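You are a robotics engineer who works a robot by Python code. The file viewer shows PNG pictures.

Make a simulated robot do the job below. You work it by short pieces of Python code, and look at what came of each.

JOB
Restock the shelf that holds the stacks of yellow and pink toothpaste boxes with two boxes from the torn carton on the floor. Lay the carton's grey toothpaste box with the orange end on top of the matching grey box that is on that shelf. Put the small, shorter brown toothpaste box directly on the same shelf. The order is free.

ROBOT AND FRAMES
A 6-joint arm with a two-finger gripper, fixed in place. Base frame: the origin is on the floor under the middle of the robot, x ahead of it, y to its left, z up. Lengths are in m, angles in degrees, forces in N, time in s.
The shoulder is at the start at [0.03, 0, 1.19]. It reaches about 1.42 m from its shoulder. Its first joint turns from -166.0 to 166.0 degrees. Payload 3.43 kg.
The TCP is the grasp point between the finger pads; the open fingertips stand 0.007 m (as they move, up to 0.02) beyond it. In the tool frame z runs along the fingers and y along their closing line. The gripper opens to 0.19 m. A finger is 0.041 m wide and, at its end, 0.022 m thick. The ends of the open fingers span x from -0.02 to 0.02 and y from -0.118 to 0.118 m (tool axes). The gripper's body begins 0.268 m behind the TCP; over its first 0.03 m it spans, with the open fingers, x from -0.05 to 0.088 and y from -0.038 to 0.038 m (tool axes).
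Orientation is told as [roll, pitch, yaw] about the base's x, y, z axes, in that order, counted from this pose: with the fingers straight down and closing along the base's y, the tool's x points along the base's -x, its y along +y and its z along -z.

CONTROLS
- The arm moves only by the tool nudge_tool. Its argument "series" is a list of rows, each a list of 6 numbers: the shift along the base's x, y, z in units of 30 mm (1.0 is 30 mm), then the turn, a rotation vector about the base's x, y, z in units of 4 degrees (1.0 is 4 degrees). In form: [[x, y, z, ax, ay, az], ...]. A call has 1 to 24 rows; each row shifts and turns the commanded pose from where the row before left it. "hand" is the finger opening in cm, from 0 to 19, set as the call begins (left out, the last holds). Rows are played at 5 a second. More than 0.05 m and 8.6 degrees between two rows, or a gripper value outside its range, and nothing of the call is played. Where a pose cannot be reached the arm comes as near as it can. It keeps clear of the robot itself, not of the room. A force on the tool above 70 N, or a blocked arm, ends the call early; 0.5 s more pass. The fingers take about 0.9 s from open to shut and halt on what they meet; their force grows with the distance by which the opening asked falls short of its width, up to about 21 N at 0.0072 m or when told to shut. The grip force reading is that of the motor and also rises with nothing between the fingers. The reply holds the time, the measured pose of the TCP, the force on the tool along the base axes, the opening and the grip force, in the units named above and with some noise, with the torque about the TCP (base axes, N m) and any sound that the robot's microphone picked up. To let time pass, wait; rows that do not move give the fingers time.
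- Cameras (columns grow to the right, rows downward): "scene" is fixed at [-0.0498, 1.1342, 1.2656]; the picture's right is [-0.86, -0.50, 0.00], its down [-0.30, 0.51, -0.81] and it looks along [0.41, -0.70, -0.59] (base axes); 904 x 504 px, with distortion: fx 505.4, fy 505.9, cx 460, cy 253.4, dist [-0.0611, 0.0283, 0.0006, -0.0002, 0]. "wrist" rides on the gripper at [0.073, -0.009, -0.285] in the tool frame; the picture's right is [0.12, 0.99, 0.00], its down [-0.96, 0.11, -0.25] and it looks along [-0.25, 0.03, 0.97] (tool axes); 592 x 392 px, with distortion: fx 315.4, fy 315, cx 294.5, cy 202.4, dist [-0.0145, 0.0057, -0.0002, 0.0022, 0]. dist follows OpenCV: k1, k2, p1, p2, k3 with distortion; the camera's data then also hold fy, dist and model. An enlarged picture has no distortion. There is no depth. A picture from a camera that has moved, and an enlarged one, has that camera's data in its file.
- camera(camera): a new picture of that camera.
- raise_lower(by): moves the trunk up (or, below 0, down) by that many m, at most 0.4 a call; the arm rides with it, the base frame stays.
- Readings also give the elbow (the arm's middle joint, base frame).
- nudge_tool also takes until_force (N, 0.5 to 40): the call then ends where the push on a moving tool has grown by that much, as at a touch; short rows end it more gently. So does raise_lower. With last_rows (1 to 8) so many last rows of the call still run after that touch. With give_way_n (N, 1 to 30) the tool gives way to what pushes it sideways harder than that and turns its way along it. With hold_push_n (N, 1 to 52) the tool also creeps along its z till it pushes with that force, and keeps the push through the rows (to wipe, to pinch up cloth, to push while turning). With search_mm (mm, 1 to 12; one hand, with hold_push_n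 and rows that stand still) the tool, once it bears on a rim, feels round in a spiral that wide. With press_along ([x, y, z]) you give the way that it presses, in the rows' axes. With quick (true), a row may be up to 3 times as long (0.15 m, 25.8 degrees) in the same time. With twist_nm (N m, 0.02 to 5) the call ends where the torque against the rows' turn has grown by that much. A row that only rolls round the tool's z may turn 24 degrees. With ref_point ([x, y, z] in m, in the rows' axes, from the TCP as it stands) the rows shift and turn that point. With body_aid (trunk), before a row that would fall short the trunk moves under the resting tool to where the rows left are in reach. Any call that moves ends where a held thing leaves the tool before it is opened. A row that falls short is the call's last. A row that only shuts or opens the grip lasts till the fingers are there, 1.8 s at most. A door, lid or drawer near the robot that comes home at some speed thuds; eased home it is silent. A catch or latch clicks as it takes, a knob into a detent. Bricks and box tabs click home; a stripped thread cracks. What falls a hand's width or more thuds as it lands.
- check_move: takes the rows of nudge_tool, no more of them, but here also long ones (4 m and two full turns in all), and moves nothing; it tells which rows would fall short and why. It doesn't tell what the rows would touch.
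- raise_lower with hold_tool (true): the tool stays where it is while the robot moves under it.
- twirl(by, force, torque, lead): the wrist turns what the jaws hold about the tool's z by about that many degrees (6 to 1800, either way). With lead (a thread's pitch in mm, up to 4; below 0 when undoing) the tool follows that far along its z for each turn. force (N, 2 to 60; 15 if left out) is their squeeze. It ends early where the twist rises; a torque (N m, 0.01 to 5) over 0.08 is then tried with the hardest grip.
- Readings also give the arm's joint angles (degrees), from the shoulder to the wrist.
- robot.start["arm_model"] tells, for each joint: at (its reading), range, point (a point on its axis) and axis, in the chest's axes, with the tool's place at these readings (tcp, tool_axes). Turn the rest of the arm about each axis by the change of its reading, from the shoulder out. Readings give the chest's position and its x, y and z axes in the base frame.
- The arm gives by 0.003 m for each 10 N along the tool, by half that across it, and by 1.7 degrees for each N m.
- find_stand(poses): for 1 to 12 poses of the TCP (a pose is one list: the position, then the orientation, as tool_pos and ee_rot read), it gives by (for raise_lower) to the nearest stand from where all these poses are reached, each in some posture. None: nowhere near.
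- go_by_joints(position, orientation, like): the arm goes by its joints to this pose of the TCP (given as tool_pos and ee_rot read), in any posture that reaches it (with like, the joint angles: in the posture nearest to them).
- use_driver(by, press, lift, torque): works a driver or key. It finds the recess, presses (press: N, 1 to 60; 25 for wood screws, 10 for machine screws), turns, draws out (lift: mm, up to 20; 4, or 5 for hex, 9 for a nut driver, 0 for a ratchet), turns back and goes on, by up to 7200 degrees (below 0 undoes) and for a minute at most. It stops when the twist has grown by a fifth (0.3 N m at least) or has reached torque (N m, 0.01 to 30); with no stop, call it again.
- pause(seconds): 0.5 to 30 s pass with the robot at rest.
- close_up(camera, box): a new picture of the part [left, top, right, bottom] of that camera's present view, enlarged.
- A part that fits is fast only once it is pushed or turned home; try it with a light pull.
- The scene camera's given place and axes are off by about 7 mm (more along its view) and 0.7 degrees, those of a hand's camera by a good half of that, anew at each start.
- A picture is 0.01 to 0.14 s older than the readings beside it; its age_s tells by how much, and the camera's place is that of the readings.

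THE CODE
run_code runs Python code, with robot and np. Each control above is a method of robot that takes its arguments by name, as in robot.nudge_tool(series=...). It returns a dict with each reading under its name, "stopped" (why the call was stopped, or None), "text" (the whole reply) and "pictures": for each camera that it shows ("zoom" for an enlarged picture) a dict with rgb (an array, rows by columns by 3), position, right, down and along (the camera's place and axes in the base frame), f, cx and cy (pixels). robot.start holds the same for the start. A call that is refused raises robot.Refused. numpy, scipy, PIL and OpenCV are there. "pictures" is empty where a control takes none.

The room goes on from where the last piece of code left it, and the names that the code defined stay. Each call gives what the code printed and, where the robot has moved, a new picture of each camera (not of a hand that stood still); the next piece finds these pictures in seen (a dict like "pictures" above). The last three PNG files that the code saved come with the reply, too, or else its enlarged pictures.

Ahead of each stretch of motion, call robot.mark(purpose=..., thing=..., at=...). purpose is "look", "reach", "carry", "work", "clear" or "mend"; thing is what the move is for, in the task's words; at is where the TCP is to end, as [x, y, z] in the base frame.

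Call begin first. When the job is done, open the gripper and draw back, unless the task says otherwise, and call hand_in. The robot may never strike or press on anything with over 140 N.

Request:
begin()

```text
The code runs in /workdir/runs/start0.
time_s: 0.0
tool_pos: [0.5976, -0.1795, 0.7372]
ee_rot: [0.0, 0.1, 0.1]
wrist_force: [0.5, -0.1, -0.6]
moment: [-0.03, -0.03, -0.01]
opening: 0.19
grip_force: 0.1
joint angles: [17.7, 45.7, 0.0, 119.2, 0.0, 15.1, -17.7]
elbow: [0.4491, -0.131, 1.5556]
trunk travel left (down, up): [-0.167, 0.273]
chest position: [0.0017, -0.0012, 1.1897]
chest axes: [[1.0, 0.0004, -0.0009], [-0.0004, 1.0, 0.0], [0.0009, 0.0, 1.0]]
at 0 s; pictures: scene, wrist
```

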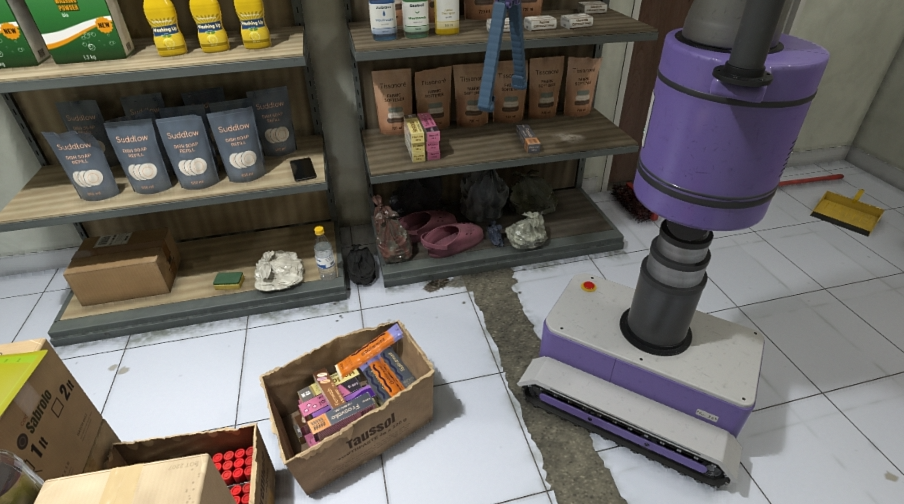

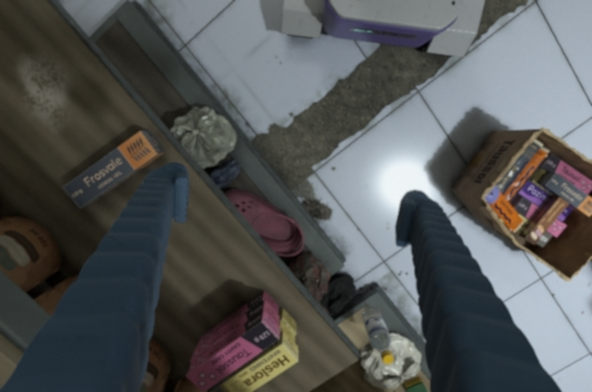

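```python
import numpy as np, cv2
from PIL import Image
print(robot.start.keys())
print(robot.start['arm_model'])
for k,p in robot.start['pictures'].items():
    print(k,{a:b for a,b in p.items() if a!='rgb'})
z1=robot.close_up(camera='scene',box=[280,310,440,460])
z2=robot.close_up(camera='scene',box=[380,70,640,200])
z3=robot.close_up(camera='wrist',box=[470,130,592,270])
for z in (z1,z2,z3):
    p=z['pictures']['zoom'];print(p['rgb'].shape,{a:b for a,b in p.items() if a!='rgb'})
```

```text
dict_keys(['stopped', 'text', 'time_s', 'tool_pos', 'ee_rot', 'wrist_force', 'moment', 'opening', 'grip_force', 'joint angles', 'elbow', 'trunk travel left (down, up)', 'chest position', 'chest axes', 'pictures', 'arm_model'])
{'at': [17.66, 45.68, 0.0, 119.21, 0.01, 15.11, -17.7], 'range': [[-164.0, 164.0], [-84.0, 118.0], [0.0, 0.0], [2.0, 147.0], [-164.0, 164.0], [-115.0, 115.0], [-172.0, 172.0]], 'point': [[0.0291, 0.0, -0.1765], [0.0289, 0.0, 0.0015], [0.1454, -0.0371, 0.1211], [0.4472, -0.1332, 0.3679], [0.5228, -0.1573, 0.2469], [0.5957, -0.1804, -0.0353], [0.5958, -0.1804, -0.1053]], 'axis': [[0.0009, 0.0, -1.0], [0.3034, 0.9529, 0.0003], [0.0, 0.0, 0.0], [0.3034, 0.9529, 0.0003], [0.2492, -0.0791, -0.9652], [0.3035, 0.9528, 0.0003], [0.0009, 0.0, -1.0]], 'slides': [False, False, False, False, False, False, False], 'tcp': [0.5961, -0.1804, -0.4503], 'tool_axes': [[-1.0, -0.0006, -0.0009], [-0.0006, 1.0, 0.0], [0.0009, 0.0, -1.0]]}
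scene {'position': array([-0.0498,  1.1342,  1.2656]), 'right': array([-0.8637, -0.504 ,  0.    ]), 'down': array([-0.299 ,  0.5124, -0.805 ]), 'along': array([ 0.4057, -0.6953, -0.5933]), 'f': 505.4, 'cx': 460.0, 'cy': 253.4, 'fy': 505.9, 'dist': array([-0.0611,  0.0283,  0.0006, -0.0002,  0.    ]), 'model': 'radial', 'age_s': 0.084}
wrist {'position': array([ 0.524 , -0.1883,  1.0208]), 'right': array([-0.1206,  0.9927,  0.0015]), 'down': array([0.9623, 0.1165, 0.2457]), 'along': array([ 0.2438,  0.0311, -0.9693]), 'f': 315.4, 'cx': 294.5, 'cy': 202.4, 'fy': 315.0, 'dist': array([-0.0145,  0.0057, -0.0002,  0.0022,  0.    ]), 'model': 'radial', 'age_s': 0.088}
(506, 904, 3) {'position': array([-0.0498,  1.1342,  1.2656]), 'right': array([-0.8637, -0.504 ,  0.    ]), 'down': array([-0.299 ,  0.5124, -0.805 ]), 'along': array([ 0.4057, -0.6953, -0.5933]), 'f': 1674.7, 'cx': 787.8, 'cy': -187.6, 'age_s': 0.084}
(506, 904, 3) {'position': array([-0.0498,  1.1342,  1.2656]), 'right': array([-0.8637, -0.504 ,  0.    ]), 'down': array([-0.299 ,  0.5124, -0.805 ]), 'along': array([ 0.4057, -0.6953, -0.5933]), 'f': 1734.3, 'cx': 277.0, 'cy': 664.0, 'age_s': 0.084}
(393, 592, 3) {'position': array([ 0.524 , -0.1883,  1.0208]), 'right': array([-0.1206,  0.9927,  0.0015]), 'down': array([0.9623, 0.1165, 0.2457]), 'along': array([ 0.2438,  0.0311, -0.9693]), 'f': 879.2, 'cx': -276.7, 'cy': 202.7, 'age_s': 0.088}
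at 0 s; pictures: 002_zoom.png, 003_zoom.png, 004_zoom.png
```

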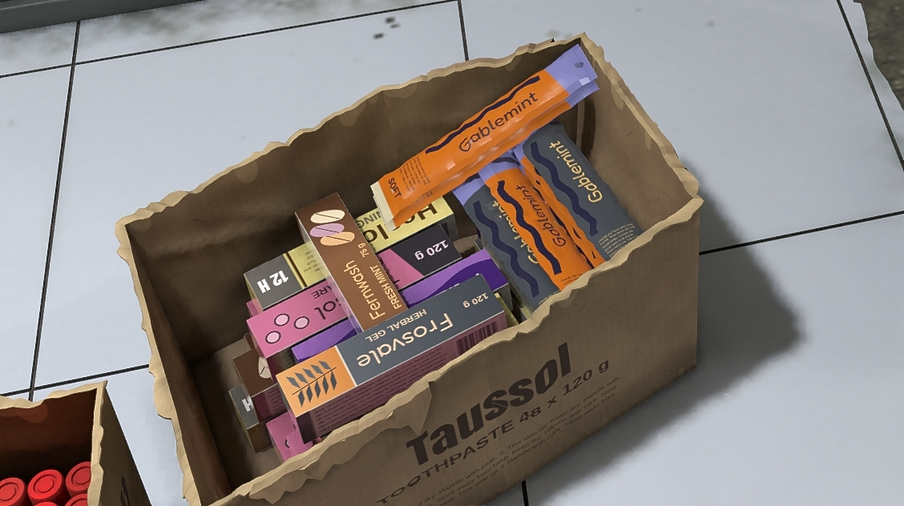

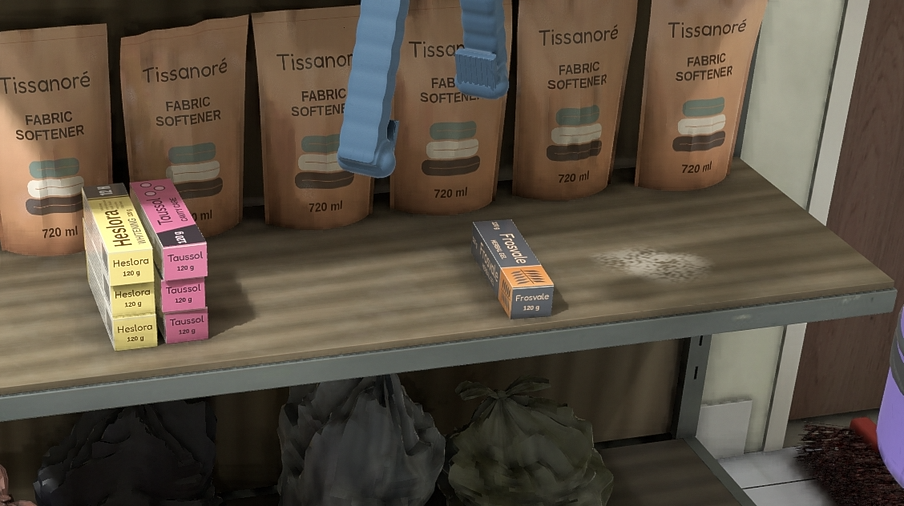

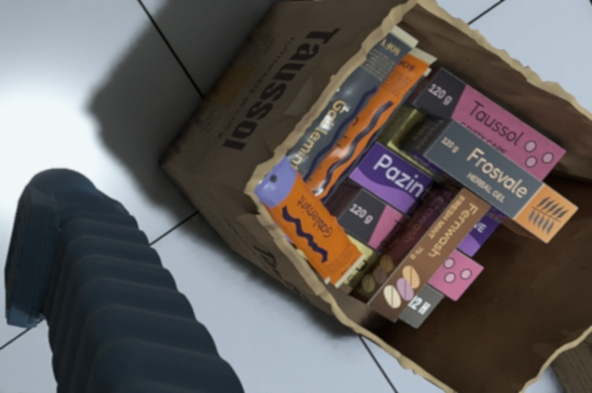

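```python
def zoom(cam,box,name=None):
    p=robot.close_up(camera=cam,box=box)['pictures']['zoom']
    return p
S1=zoom('scene',[290,365,390,440])
W1=zoom('wrist',[515,160,592,250])
W2=zoom('wrist',[50,115,175,220])
for p in (S1,W1,W2): print(p['rgb'].shape,p['f'],p['cx'],p['cy'])
```

```text
(506, 904, 3) 3327.4 1250.3 -736.5
(393, 592, 3) 1367.7 -759.3 184.6
(393, 592, 3) 1165.0 975.1 326.5
at 0 s; pictures: 005_zoom.png, 006_zoom.png, 007_zoom.png
```

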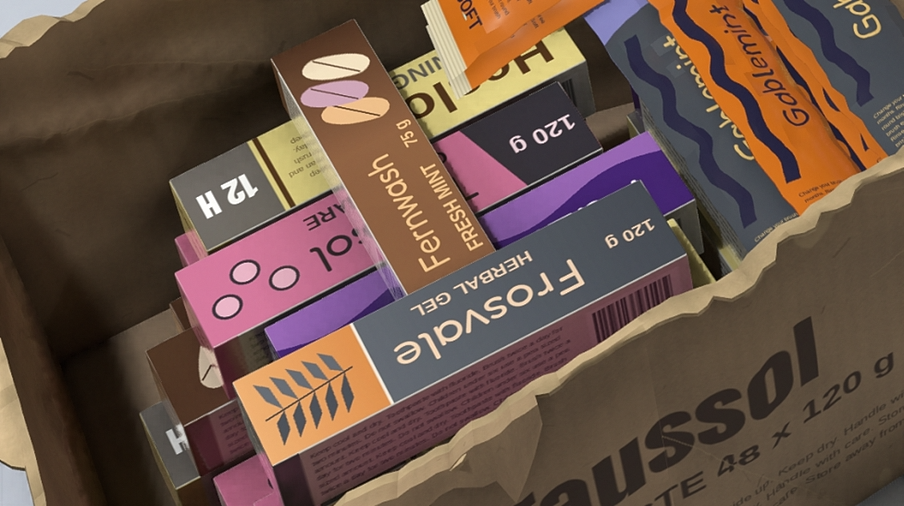

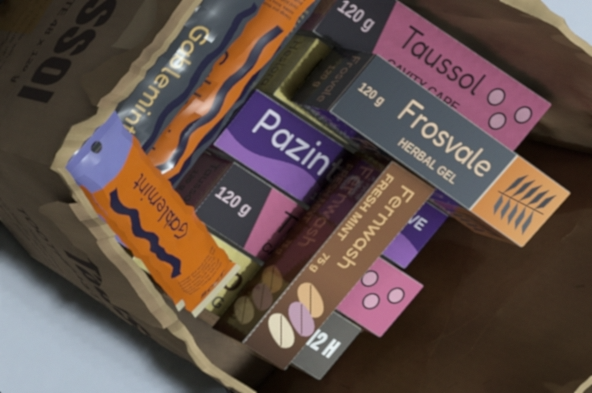

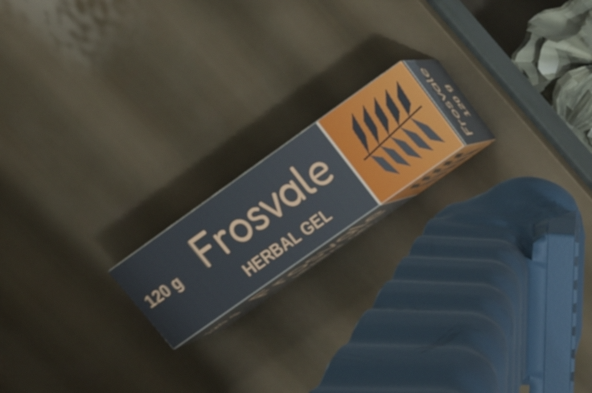

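```python
S2=zoom('scene',[500,115,560,160])
S3=zoom('scene',[340,0,680,190])
def ray(p,uv):
    u,v=uv
    if 'dist' in p:
        K=np.array([[p['f'],0,p['cx']],[0,p.get('fy',p['f']),p['cy']],[0,0,1]])
        x,y=cv2.undistortPoints(np.array([[[u,v]]],float),K,np.array(p['dist']))[0,0]
    else:
        x=(u-p['cx'])/p['f'];y=(v-p['cy'])/p['f']
    d=x*np.array(p['right'])+y*np.array(p['down'])+np.array(p['along'])
    return np.array(p['position'],float),d/np.linalg.norm(d)
def tri(*obs):
    A=np.zeros((3,3));b=np.zeros(3);rs=[ray(p,uv) for p,uv in obs]
    for o,d in rs:
        M=np.eye(3)-np.outer(d,d);A+=M;b+=M@o
    X=np.linalg.solve(A,b)
    return X,[float(np.linalg.norm(np.cross(X-o,d))) for o,d in rs]
def atz(p,uv,z):
    o,d=ray(p,uv);return o+d*(z-o[2])/d[2]
def proj(p,X):
    X=np.array(X,float)-p['position']
    c=np.array([X@p['right'],X@p['down'],X@p['along']])
    if 'dist' in p:
        K=np.array([[p['f'],0,p['cx']],[0,p.get('fy',p['f']),p['cy']],[0,0,1]])
        return cv2.projectPoints(c[None],np.zeros(3),np.zeros(3),K,np.array(p['dist']))[0][0,0]
    return np.array([p['f']*c[0]/c[2]+p['cx'],p['f']*c[1]/c[2]+p['cy']])
np.set_printoptions(precision=4,suppress=True)
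print('grey in carton')
for a,b in [((233,382),(521,246)),((272,466),(570,194)),((640,181),(331,110)),((687,254),(372,55)),((352,324),(474,211)),((390,400),(517,154))]:
    print(tri((S1,a),(W1,b)))
print('brown')
for a,b in [((272,56),(284,370)),((354,20),(243,342))]:
    print(tri((S1,a),(W1,b)))
S0=robot.start['pictures']['scene'];W0=robot.start['pictures']['wrist']
```

```text
grey in carton
(array([0.6755, 0.6669, 0.1708]), [0.003408593793429874, 0.0034085937934301975])
(array([0.6377, 0.6863, 0.1703]), [0.003829696036013961, 0.003829696036013905])
(array([0.602 , 0.5152, 0.1713]), [0.0047976472352534456, 0.004797647235253303])
(array([0.5651, 0.5323, 0.1683]), [0.004761952313551591, 0.004761952313551742])
(array([0.6547, 0.6256, 0.1729]), [0.004934930118847241, 0.00493493011884741])
(array([0.6172, 0.6431, 0.1714]), [0.0027422371503284613, 0.0027422371503287475])
brown
(array([0.7767, 0.5408, 0.1697]), [0.004293045513173169, 0.004293045513173119])
(array([0.761 , 0.5084, 0.169 ]), [0.004329786392521089, 0.004329786392521289])
at 0 s; pictures: 008_zoom.png, 009_zoom.png
```

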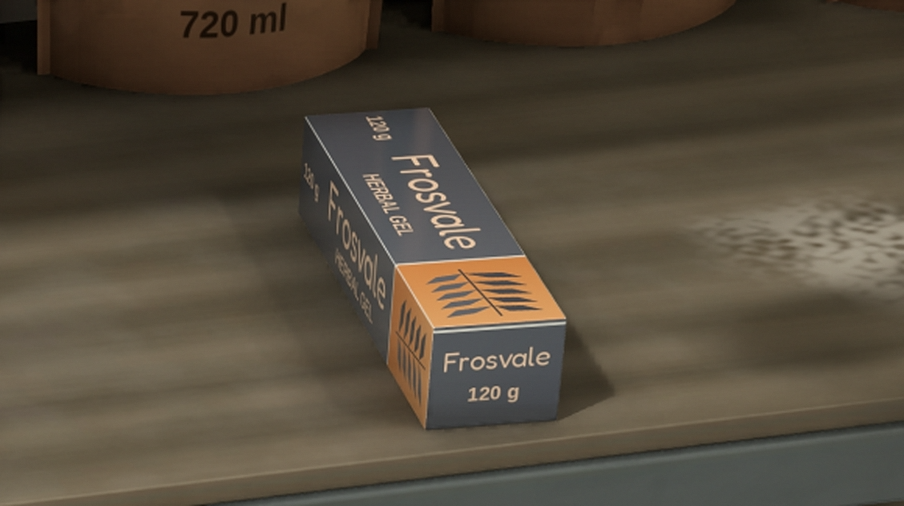

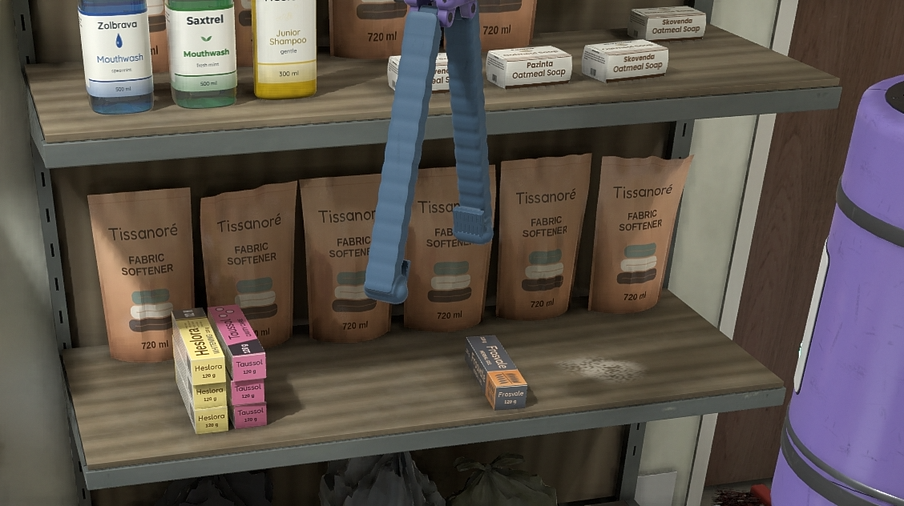

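```python
print('grey on shelf')
for a,b in [((305,117),(174,349)),((429,108),(108,271)),((433,329),(464,145)),((566,320),(403,61)),((395,265),(380,204)),((525,256),(317,122)),((427,429),(495,140))]:
    print(tri((S2,a),(W2,b)))
W3=zoom('wrist',[0,0,296,196]);W4=zoom('wrist',[0,196,296,392]);W5=zoom('wrist',[150,250,400,392])
```

```text
grey on shelf
(array([ 0.6835, -0.5169,  0.5383]), [0.013584192044546438, 0.013584192044546589])
(array([ 0.6523, -0.5456,  0.5365]), [0.01466154225842964, 0.014661542258429538])
(array([ 0.5836, -0.3998,  0.5285]), [0.01316975237480862, 0.013169752374808549])
(array([ 0.5513, -0.4271,  0.527 ]), [0.014373811348274064, 0.014373811348274113])
(array([ 0.612 , -0.4332,  0.5315]), [0.01328379837160292, 0.013283798371602921])
(array([ 0.5802, -0.4612,  0.5298]), [0.01442674564669671, 0.014426745646696746])
(array([ 0.5839, -0.4008,  0.4941]), [0.013969213618080045, 0.013969213618079995])
at 0 s; pictures: 010_zoom.png, 011_zoom.png, 012_zoom.png
```

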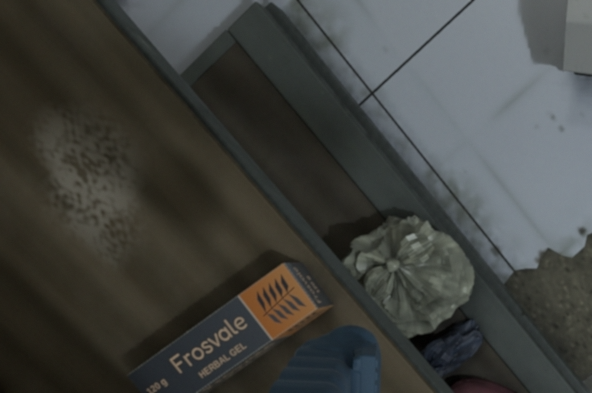

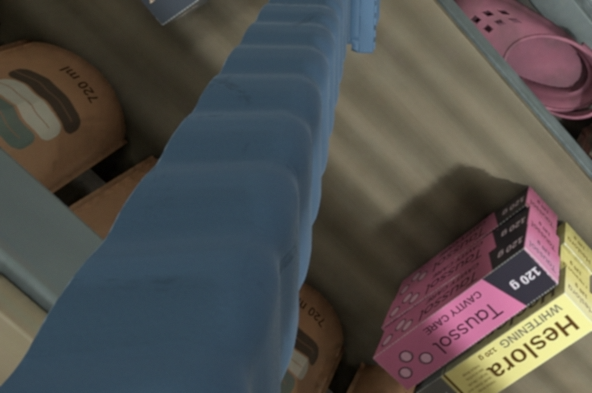

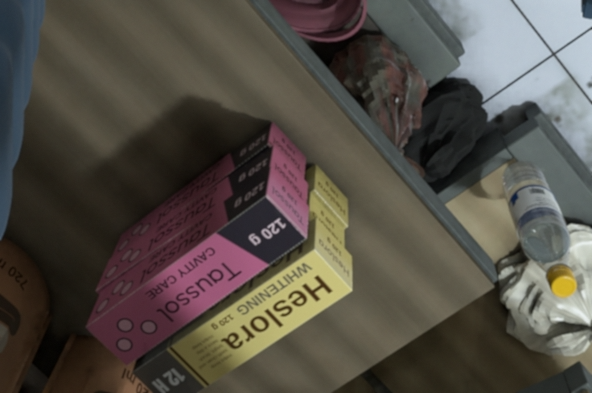

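```python
def ortho(p,z,x0,x1,y0,y1,res=0.002):
    xs=np.arange(x1,x0,-res);ys=np.arange(y1,y0,-res)
    X,Y=np.meshgrid(xs,ys,indexing='ij')
    P=np.stack([X,Y,np.full_like(X,z)],-1).reshape(-1,3)-p['position']
    c=np.stack([P@p['right'],P@p['down'],P@p['along']],-1)
    x=c[:,0]/c[:,2];y=c[:,1]/c[:,2]
    bad=(c[:,2]<=0)|(x*x+y*y>2)
    if 'dist' in p:
        k1,k2,p1,p2,k3=p['dist'];r2=x*x+y*y;s=1+k1*r2+k2*r2**2+k3*r2**3
        x,y=x*s+2*p1*x*y+p2*(r2+2*x*x),y*s+p1*(r2+2*y*y)+2*p2*x*y
    u=p['f']*x+p['cx'];v=p.get('fy',p['f'])*y+p['cy'];u[bad]=-5
    return cv2.remap(p['rgb'],u.reshape(X.shape).astype('f4'),v.reshape(X.shape).astype('f4'),cv2.INTER_CUBIC)
a=ortho(S0,0,-0.1,1.3,-0.5,0.9);b=ortho(W0,0,-0.1,1.3,-0.5,0.9)
Image.fromarray(np.hstack([a,b])).save('o.png')
Image.fromarray(S0['rgb']).resize((1808,1008),Image.LANCZOS).save('s0.png')
Image.fromarray(W0['rgb']).resize((1480,980),Image.LANCZOS).save('w0.png')
```

```text
at 0 s; pictures: o.png, s0.png, w0.png
```

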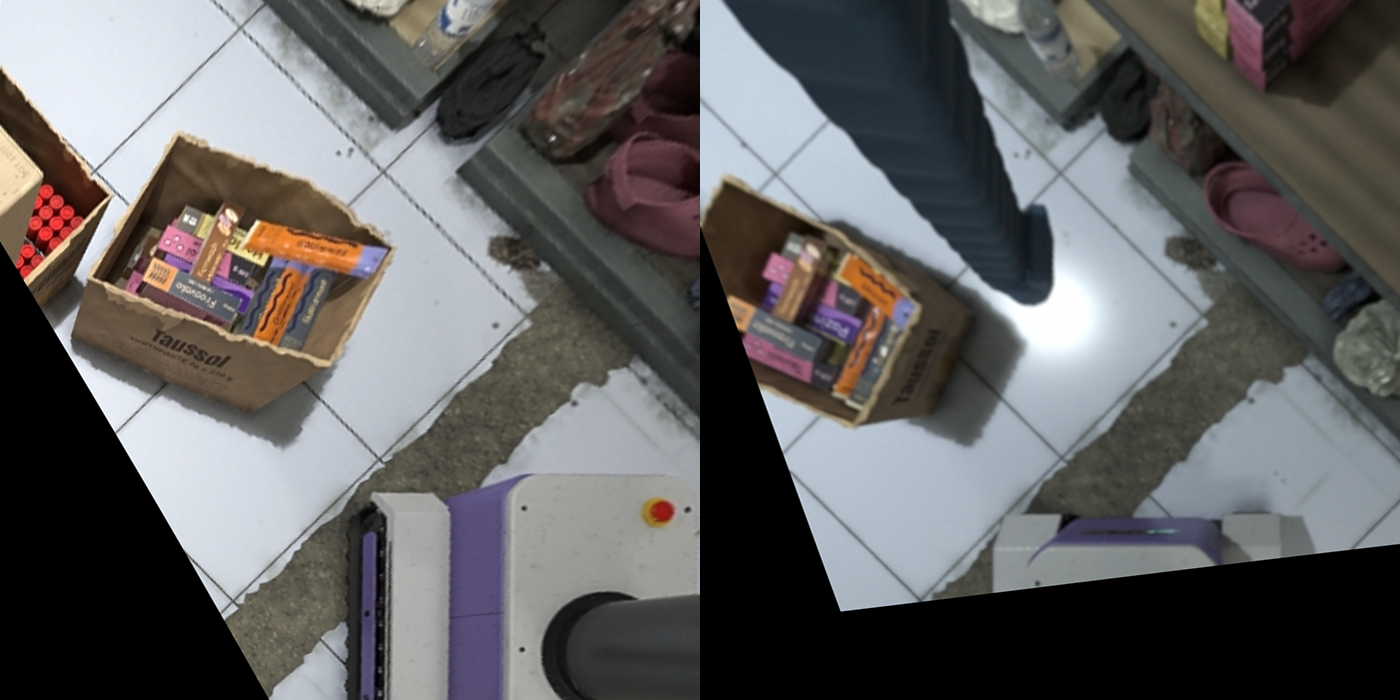

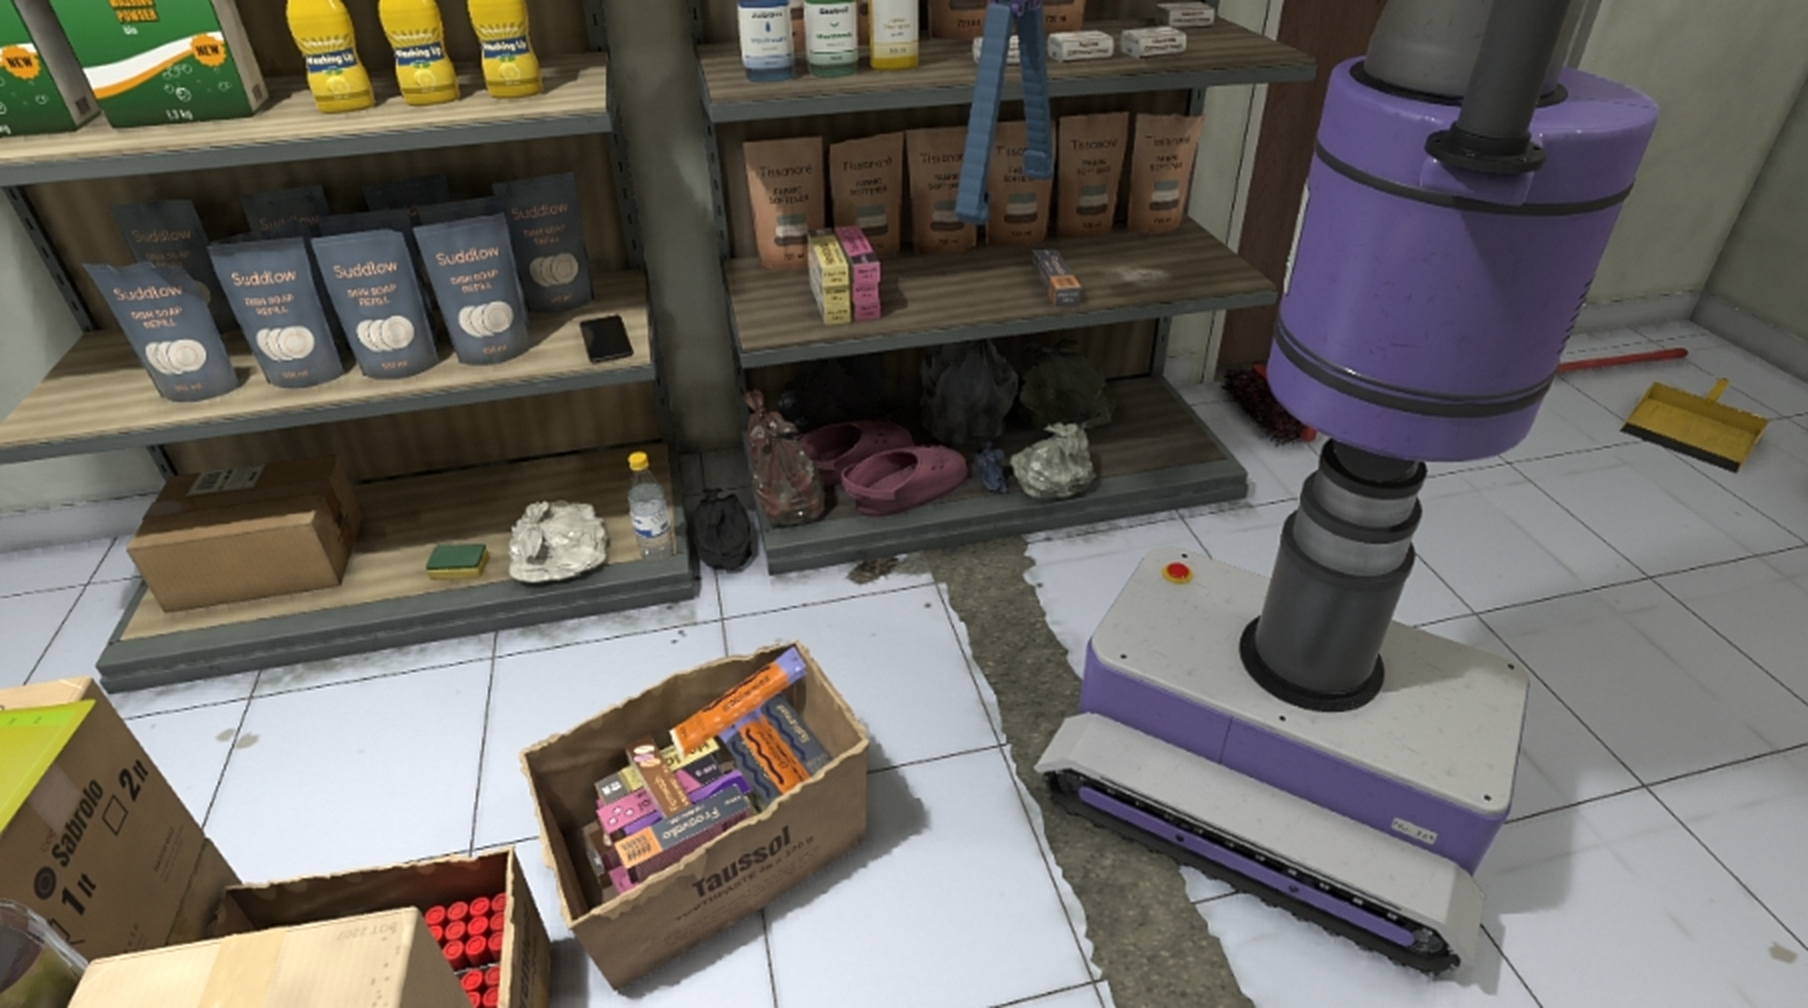

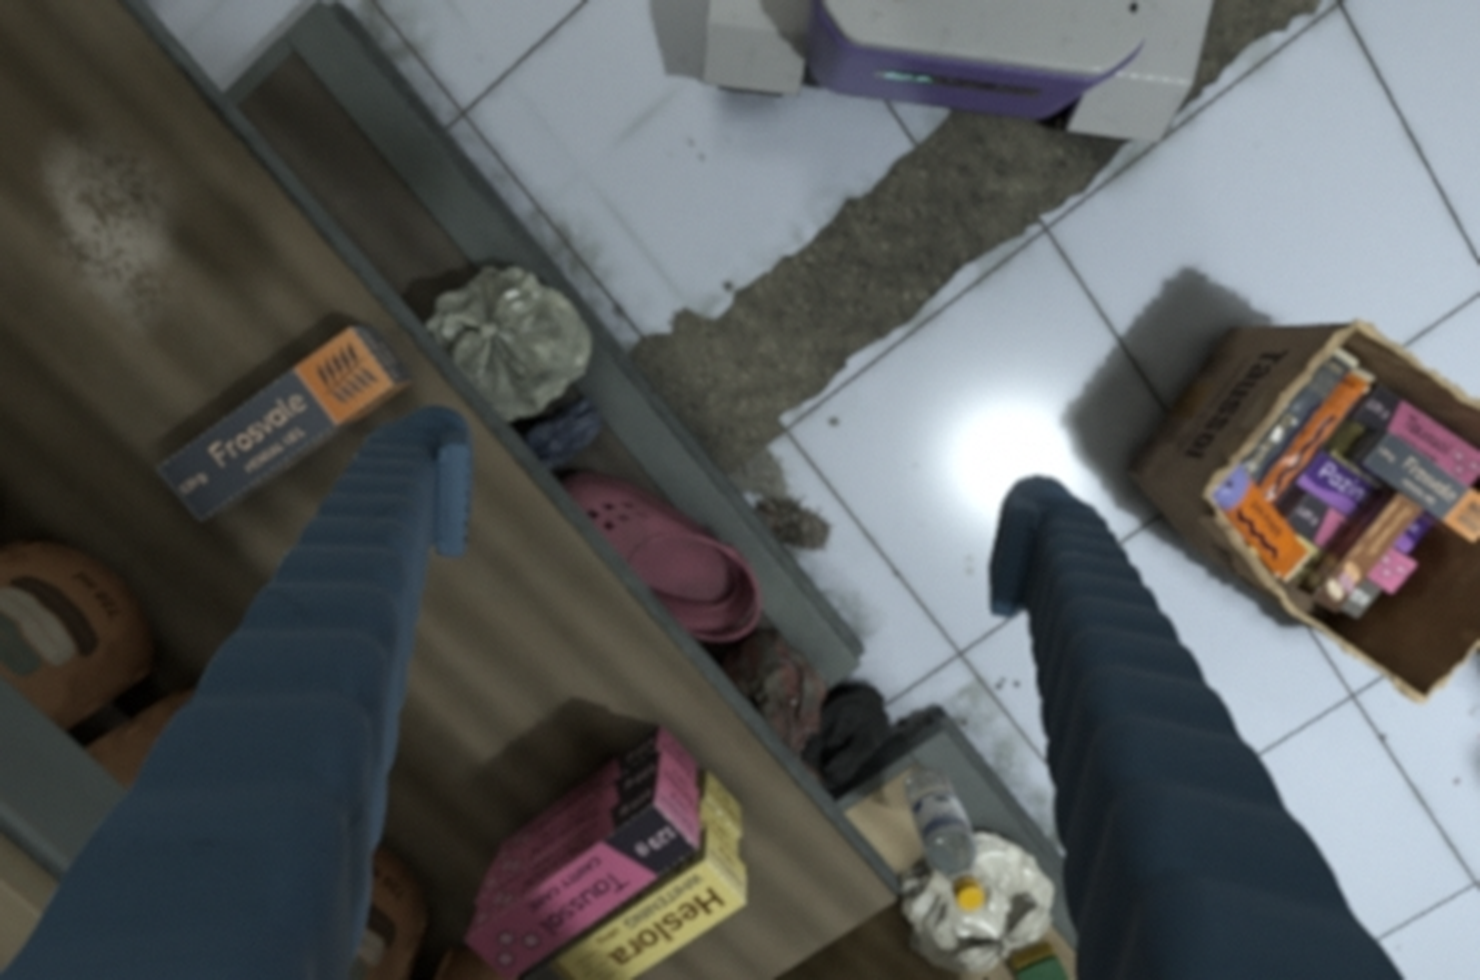

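```python
def zoom_at(cam,base,X,half=40):
    u,v=proj(base,X);H,W=base['rgb'].shape[:2]
    hw=half;hh=half*H/W
    l=np.clip(u-hw,0,W-2*hw);t=np.clip(v-hh,0,H-2*hh)
    return zoom(cam,[float(l),float(t),float(l+2*hw),float(t+2*hh)])
def o2w(u,v): return np.array([1.3-v*0.002,0.9-u*0.002,0])
fl=[((385,171),(361,173)),((380,461),(364,460)),((495,325),(473,325)),((573,403),(552,399)),((232,603),(221,599)),((350,153),(327,154))]
rows=[];FZ=[]
for s,w in fl:
    Xs=o2w(*s);Xw=o2w(*w)
    ps=zoom_at('scene',S0,Xs,75);pw=zoom_at('wrist',W0,Xw,50)
    a=ortho(ps,0,Xs[0]-.05,Xs[0]+.05,Xs[1]-.05,Xs[1]+.05,0.0005)[:200,:200];b=ortho(pw,0,Xw[0]-.05,Xw[0]+.05,Xw[1]-.05,Xw[1]+.05,0.0005)[:200,:200]
    FZ.append((ps,pw,Xs,Xw,a,b))
    rows.append(np.vstack([a,b]))
Image.fromarray(np.hstack(rows)).save('o.png')
SF=zoom('scene',[440,50,560,120]);Image.fromarray(SF['rgb']).save('sf.png')
WF=zoom('wrist',[130,130,470,280]);Image.fromarray(WF['rgb']).resize((1184,786),Image.LANCZOS).save('wf.png')
```

```text
at 0 s; pictures: o.png, sf.png, wf.png
```

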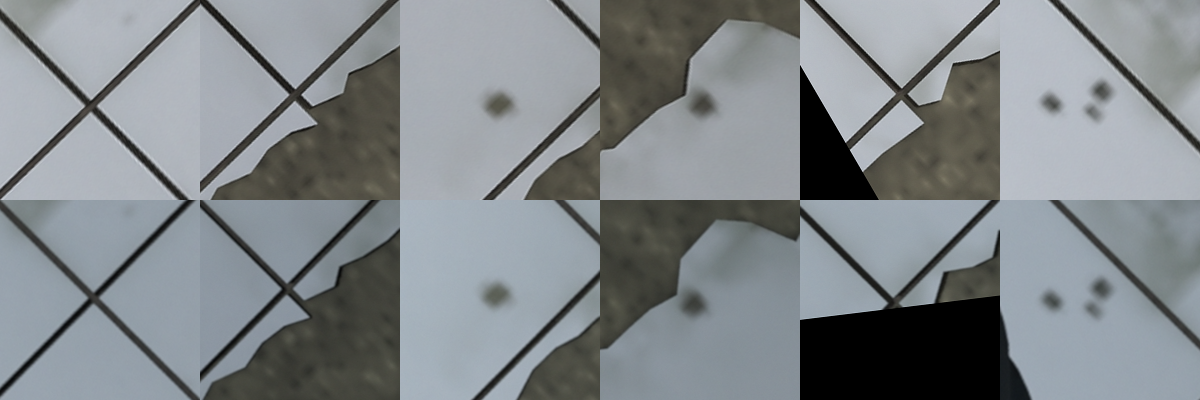

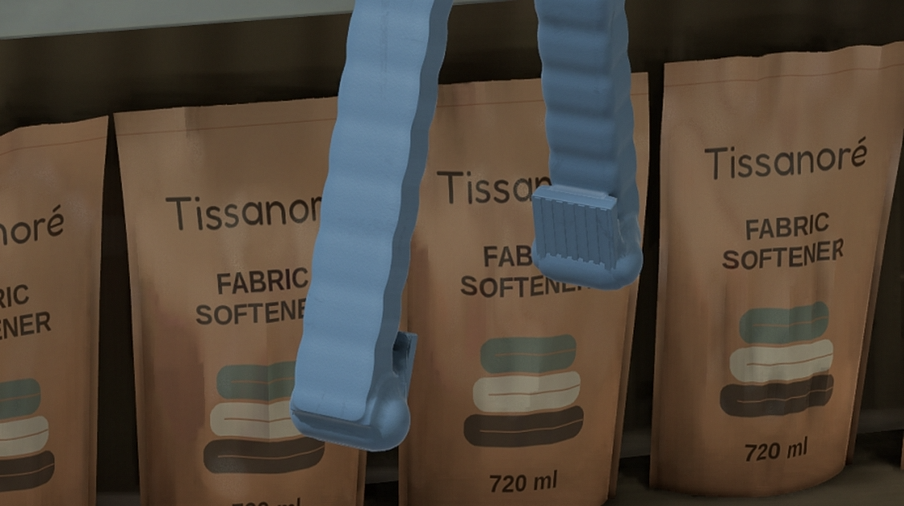

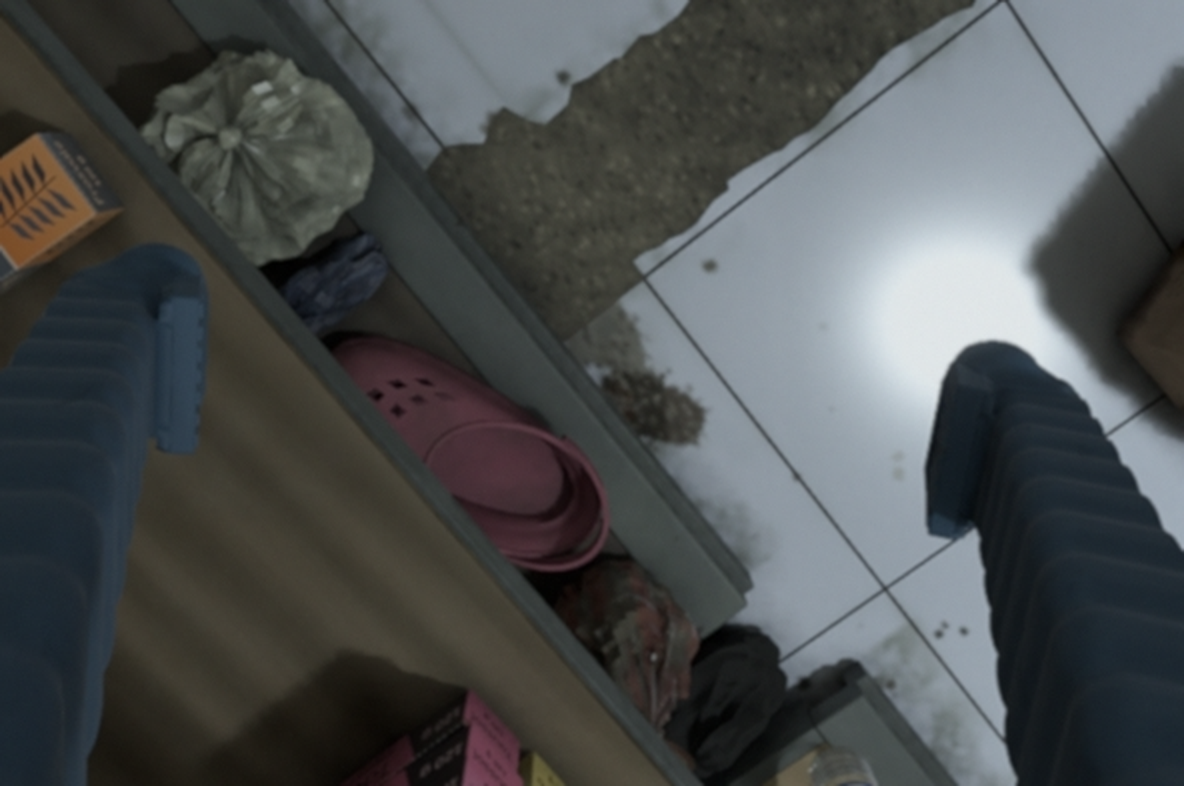

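```python
from scipy.optimize import least_squares
from scipy.spatial.transform import Rotation as Rot
def iss(p): return np.allclose(p['position'],S0['position'],atol=1e-3)
CAL=np.zeros(12)
def cor(p,c=None):
    c=CAL if c is None else c
    c=c[:6] if iss(p) else c[6:]
    R=np.array([p['right'],p['down'],p['along']]).T
    R2=R@Rot.from_rotvec(c[:3]).as_matrix()
    q=dict(p);q['position']=np.array(p['position'])+R@c[3:];q['right'],q['down'],q['along']=R2.T
    return q
PTS={}  # name: (obs, prior(list of (axis,val,sig)))
fm=[((92,106),(94,97)),((98,95),(88,88)),((99,104),(96,95)),((102,104),(93,103)),((103,93),(95,103)),((102,91),(102,88))]
for i,((ps,pw,Xs,Xw,a,b),(s,w)) in enumerate(zip(FZ,fm)):
    A=Xs+np.array([.05-s[1]*.0005,.05-s[0]*.0005,0]);B=Xw+np.array([.05-w[1]*.0005,.05-w[0]*.0005,0])
    PTS['f%d'%i]=([(ps,proj(ps,A)),(pw,proj(pw,B))],[(2,0,0.001)])
for i,(a,b) in enumerate([((233,382),(521,246)),((272,466),(570,194)),((640,181),(331,110)),((687,254),(372,55))]):
    PTS['g%d'%i]=([(S1,a),(W1,b)],[])
for i,(a,b) in enumerate([((272,56),(284,370)),((354,20),(243,342))]):
    PTS['b%d'%i]=([(S1,a),(W1,b)],[])
for i,(a,b) in enumerate([((305,117),(174,349)),((429,108),(108,271)),((433,329),(464,145)),((566,320),(403,61)),((395,265),(380,204)),((525,256),(317,122)),((427,429),(495,140))]):
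    PTS['s%d'%i]=([(S2,a),(W2,b)],[])
PTS['pad']=([(SF,(572.5,203.5)),(WF,(99.5,193))],[(0,0.5976,0.0015),(1,-0.1795-0.095,0.003)])
def BA(verbose=True):
    global CAL,XS
    names=list(PTS)
    X0=np.concatenate([tri(*[(cor(p),uv) for p,uv in PTS[n][0]])[0] for n in names])
    sig=np.array([.009]*3+[.005,.005,.009]+[.005]*3+[.003,.003,.005])
    def res(v):
        c=v[:12];X=dict(zip(names,v[12:].reshape(-1,3)));r=list(c/sig);cache={}
        for n in names:
            for p,uv in PTS[n][0]:
                if id(p) not in cache: cache[id(p)]=cor(p,c)
                s=np.hypot(1.0,p['f']*0.0008)
                r+=list((proj(cache[id(p)],X[n])-uv)/s)
            for ax,val,s in PTS[n][1]: r.append((X[n][ax]-val)/s)
        for grp in LEVEL:
            zs=np.array([X[n][2] for n in grp]);r+=list((zs-zs.mean())/0.001)
        return np.array(r)
    s=least_squares(res,np.concatenate([CAL,X0]))
    CAL=s.x[:12];XS=dict(zip(names,s.x[12:].reshape(-1,3)))
    cov=np.linalg.inv(s.jac.T@s.jac);sd=np.sqrt(np.diag(cov))
    if verbose:
        print('cost',s.cost,'n',len(s.fun)-len(s.x));print('scene',np.degrees(CAL[:3]),CAL[3:6],'wrist',np.degrees(CAL[6:9]),CAL[9:])
        for i,n in enumerate(names): print(n,XS[n],sd[12+3*i:15+3*i],[np.round(proj(cor(p),XS[n])-uv,1).tolist() for p,uv in PTS[n][0]])
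LEVEL=[['s0','s1','s2','s3','s4','s5']]
BA()
```

```text
cost 5.3947023100847105 n 34
scene [-0.6049 -0.7181 -0.2982] [-0.0014  0.0015 -0.0025] wrist [ 0.0846 -0.0888  0.1372] [-0.0038  0.0002  0.0008]
f0 [0.9549 0.1742 0.0001] [0.0035 0.0041 0.0009] [[-1.0, -0.2], [-0.2, -0.5]]
f1 [0.3864 0.173  0.0001] [0.0029 0.0039 0.0009] [[-1.1, 0.5], [-0.3, -0.4]]
f2 [ 0.6522 -0.0494  0.0001] [0.0027 0.0037 0.0009] [[0.0, 0.4], [-0.1, 0.1]]
f3 [ 0.4999 -0.2053  0.0001] [0.0025 0.0037 0.0009] [[-0.7, 0.5], [-0.2, -0.2]]
f4 [ 0.1021  0.4568 -0.0003] [0.0037 0.0046 0.0009] [[0.9, -0.6], [0.5, 0.4]]
f5 [ 0.9976  0.2382 -0.0001] [0.0037 0.0043 0.0009] [[-0.4, -0.6], [0.1, -0.2]]
g0 [0.6846 0.6848 0.1488] [0.0037 0.0047 0.002 ] [[0.7, 0.4], [0.1, 0.4]]
g1 [0.6459 0.7041 0.149 ] [0.0037 0.0048 0.002 ] [[-0.3, -0.2], [-0.0, -0.2]]
g2 [0.6101 0.5304 0.149 ] [0.0033 0.0043 0.0018] [[0.5, 0.2], [0.0, 0.2]]
g3 [0.5723 0.5473 0.1467] [0.0033 0.0044 0.0017] [[0.7, 0.3], [0.1, 0.3]]
b0 [0.7893 0.558  0.1449] [0.0035 0.0045 0.002 ] [[-0.6, -0.4], [-0.1, -0.3]]
b1 [0.7733 0.525  0.144 ] [0.0034 0.0044 0.0019] [[-0.1, -0.0], [-0.0, -0.0]]
s0 [ 0.7096 -0.5436  0.4988] [0.0022 0.0038 0.003 ] [[0.6, -0.6], [0.0, 0.1]]
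s1 [ 0.6759 -0.5716  0.4989] [0.0022 0.004  0.003 ] [[0.8, 0.2], [0.0, 0.1]]
s2 [ 0.5995 -0.4112  0.4988] [0.0018 0.003  0.0029] [[2.6, -0.6], [0.1, 0.3]]
s3 [ 0.566  -0.4381  0.4989] [0.0018 0.0031 0.0029] [[0.6, 0.1], [0.0, 0.1]]
s4 [ 0.6304 -0.4484  0.4989] [0.0019 0.0032 0.003 ] [[2.2, 0.4], [0.1, 0.3]]
s5 [ 0.597  -0.4758  0.499 ] [0.0019 0.0033 0.003 ] [[1.1, 0.8], [-0.0, 0.1]]
s6 [ 0.6003 -0.4116  0.4635] [0.0019 0.0031 0.0032] [[-1.6, -0.1], [-0.1, -0.2]]
pad [ 0.5974 -0.2715  0.7733] [0.0014 0.0022 0.0033] [[-3.0, -0.0], [-0.3, -0.4]]
at 0 s; pictures: none, as the robot has not moved
```

```python
cS3=cor(S3);cW0=cor(W0);cS0=cor(S0)
zs=0.4635
FLc=atz(cS3,(86,472),zs);FRc=atz(cS3,(785,386),zs);BR=atz(cS3,(668,290),zs);BL=atz(cS3,(62,350),zs)
print(FLc,FRc,BR,BL, tri((cS3,(86,474)),(cor(W5),(496,284))))
ex=(FLc-FRc);ex/=np.linalg.norm(ex);ein=np.array([ex[1],-ex[0],0]);print(ex,ein,np.degrees(np.arctan2(ein[1],ein[0])))
def sh(X): X=np.array(X)-FRc; return np.array([X@ex,X@ein,X[2]+zs])
for n in ['s0','s1','s2','s3']: print(n,sh(XS[n]))
print(sh(FLc),sh(BR),sh(BL))
# upper shelf: intersect with side planes
def atplane(p,uv,P0,n):
    o,d=ray(p,uv);return o+d*((P0-o)@n)/(d@n)
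print('upper R',sh(atplane(cS3,(840,88),FRc,ex)),sh(atplane(cS3,(838,108),FRc,ex)))
print('upper L',sh(atplane(cS3,(45,144),FLc,ex)))
for z in (0.82,0.85,0.88,0.9):
    print(z,sh(atz(cS3,(45,144),z)),sh(atz(cS3,(840,88),z)),sh(atz(cor(W4),(0,250),z)),sh(atz(cor(W4),(55,302),z)), sh(atz(cor(W4),(0,152),z-.035)))
print('pouch',[sh(atz(cS3,uv,zs)) for uv in [(350,342),(445,331),(540,321)]])
print('pink',[sh(atz(cS3,uv,zs)) for uv in [(266,426),(233,430),(196,434)]])
Z1=z1['pictures']['zoom'];Z3=z3['pictures']['zoom']
for a,b in [((583,35),(1208,490)),((701,200),(1360,324)),((117,222),(1424,698))]:
    print(tri((cor(Z1),a),(cW0,(b[0]/2.5-.3,b[1]/2.5-.3)))) 
print(atz(cS0,(573/2,925/2),0.22),atz(cS0,(617/2,988/2),0),atz(cS0,(864/2,838/2),0))
```

```text
[0.974  0.0166 0.4635] [ 0.2762 -0.6948  0.4635] [ 0.5434 -0.9689  0.4635] [ 1.2504 -0.2665  0.4635] (array([0.9899, 0.0019, 0.4512]), [0.0023325351255400707, 0.0023325351255398174])
[0.7002 0.7139 0.    ] [ 0.7139 -0.7002  0.    ] -44.4465321097001
s0 [0.4114 0.2036 0.4988]
s1 [0.3678 0.1991 0.4989]
s2 [0.4288 0.0323 0.4988]
s3 [0.3862 0.0271 0.4989]
[0.9964 0.     0.4635] [-0.0086  0.3827  0.4635] [0.9879 0.3956 0.4635]
upper R [0.     0.026  0.8572] [0.     0.0209 0.8345]
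upper L [0.9964 0.0069 0.8647]
0.82 [0.9872 0.1764 0.82  ] [-0.0984  0.1665  0.82  ] [0.5068 0.082  0.82  ] [0.5339 0.0839 0.82  ] [0.4728 0.0895 0.785 ]
0.85 [0.9934 0.0626 0.85  ] [-0.0191  0.0533  0.85  ] [0.5107 0.0435 0.85  ] [0.5338 0.0452 0.85  ] [0.4805 0.0558 0.815 ]
0.88 [ 0.9996 -0.0513  0.88  ] [ 0.0601 -0.0599  0.88  ] [0.5146 0.0051 0.88  ] [0.5337 0.0064 0.88  ] [0.4882 0.0221 0.845 ]
0.9 [ 1.0038 -0.1272  0.9   ] [ 0.1129 -0.1353  0.9   ] [ 0.5173 -0.0206  0.9   ] [ 0.5336 -0.0194  0.9   ] [ 0.4933 -0.0003  0.865 ]
pouch [array([0.5586, 0.3119, 0.4635]), array([0.4044, 0.3148, 0.4635]), array([0.2466, 0.314 , 0.4635])]
pink [array([0.7453, 0.0677, 0.4635]), array([0.791 , 0.0675, 0.4635]), array([0.8414, 0.0687, 0.4635])]
(array([0.6528, 0.3203, 0.2183]), [0.0033592487733269246, 0.003359248773326845])
(array([0.4654, 0.4229, 0.2194]), [0.0011376225733354434, 0.0011376225733354742])
(array([0.8725, 0.6606, 0.1837]), [0.0030986688822190332, 0.003098668882219066])
[0.6015 0.8165 0.22  ] [0.6243 0.7825 0.    ] [ 0.4766  0.4279 -0.    ]
at 0 s; pictures: none, as the robot has not moved
```

```python
cW1=cor(W1);cS1=cor(S1)
bb=[atz(cW1,uv,0.1445) for uv in [(284,370),(243,342),(434,188),(393,162)]]
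print(bb)
bc=np.mean(bb,0);ba=(bb[0]+bb[1]-bb[2]-bb[3])/2;print(bc,np.linalg.norm(ba),np.degrees(np.arctan2(ba[1],ba[0])));ba/=np.linalg.norm(ba)
gc=np.mean([XS['g%d'%i] for i in range(4)],0);ga=(XS['g0']+XS['g1']-XS['g2']-XS['g3'])/2;print(gc,np.linalg.norm(ga),np.degrees(np.arctan2(ga[1],ga[0])))
sc=np.mean([XS['s%d'%i] for i in range(4)],0);sa=(XS['s0']+XS['s1']-XS['s2']-XS['s3'])/2;print(sc,np.linalg.norm(sa),np.degrees(np.arctan2(sa[1],sa[0])))
a=ortho(cor(Z1),0.146,0.42,0.92,0.3,0.85,0.0008);b=ortho(cor(Z3),0.146,0.42,0.92,0.3,0.85,0.0008)
Image.fromarray(np.hstack([a,b])).save('o.png')
R0=np.diag([-1.,1,-1])
def RT(e): return Rot.from_euler('xyz',e,degrees=True).as_matrix()@R0
print(RT([0,-35,-28])[:,2])
for t in (20,25,30,35,40,45):
    print(t,robot.find_stand(poses=[[bc[0],bc[1],0.132,0,-t,np.degrees(np.arctan2(ba[1],ba[0]))]])['text'],'|',robot.find_stand(poses=[[gc[0],gc[1],0.135,0,-t,64.6]])['text'])
```

```text
[array([0.7897, 0.5585, 0.1445]), array([0.7732, 0.5246, 0.1445]), array([0.6533, 0.6181, 0.1445]), array([0.6394, 0.5855, 0.1445])]
[0.7139 0.5717 0.1445] 0.14793189557761016 -24.018543797354905
[0.6282 0.6166 0.1484] 0.17230871155143013 64.56174220742115
[ 0.6378 -0.4911  0.4988] 0.17255017045752336 -50.40908850725547
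[ 0.5064 -0.2693 -0.8192]
20 by: None | by: -0.1
25 by: None | by: -0.1
30 by: None | by: -0.1
35 by: None | by: -0.1
40 by: None | by: -0.1
45 by: None | by: -0.1
at 0 s; pictures: scene, wrist, o.png
```

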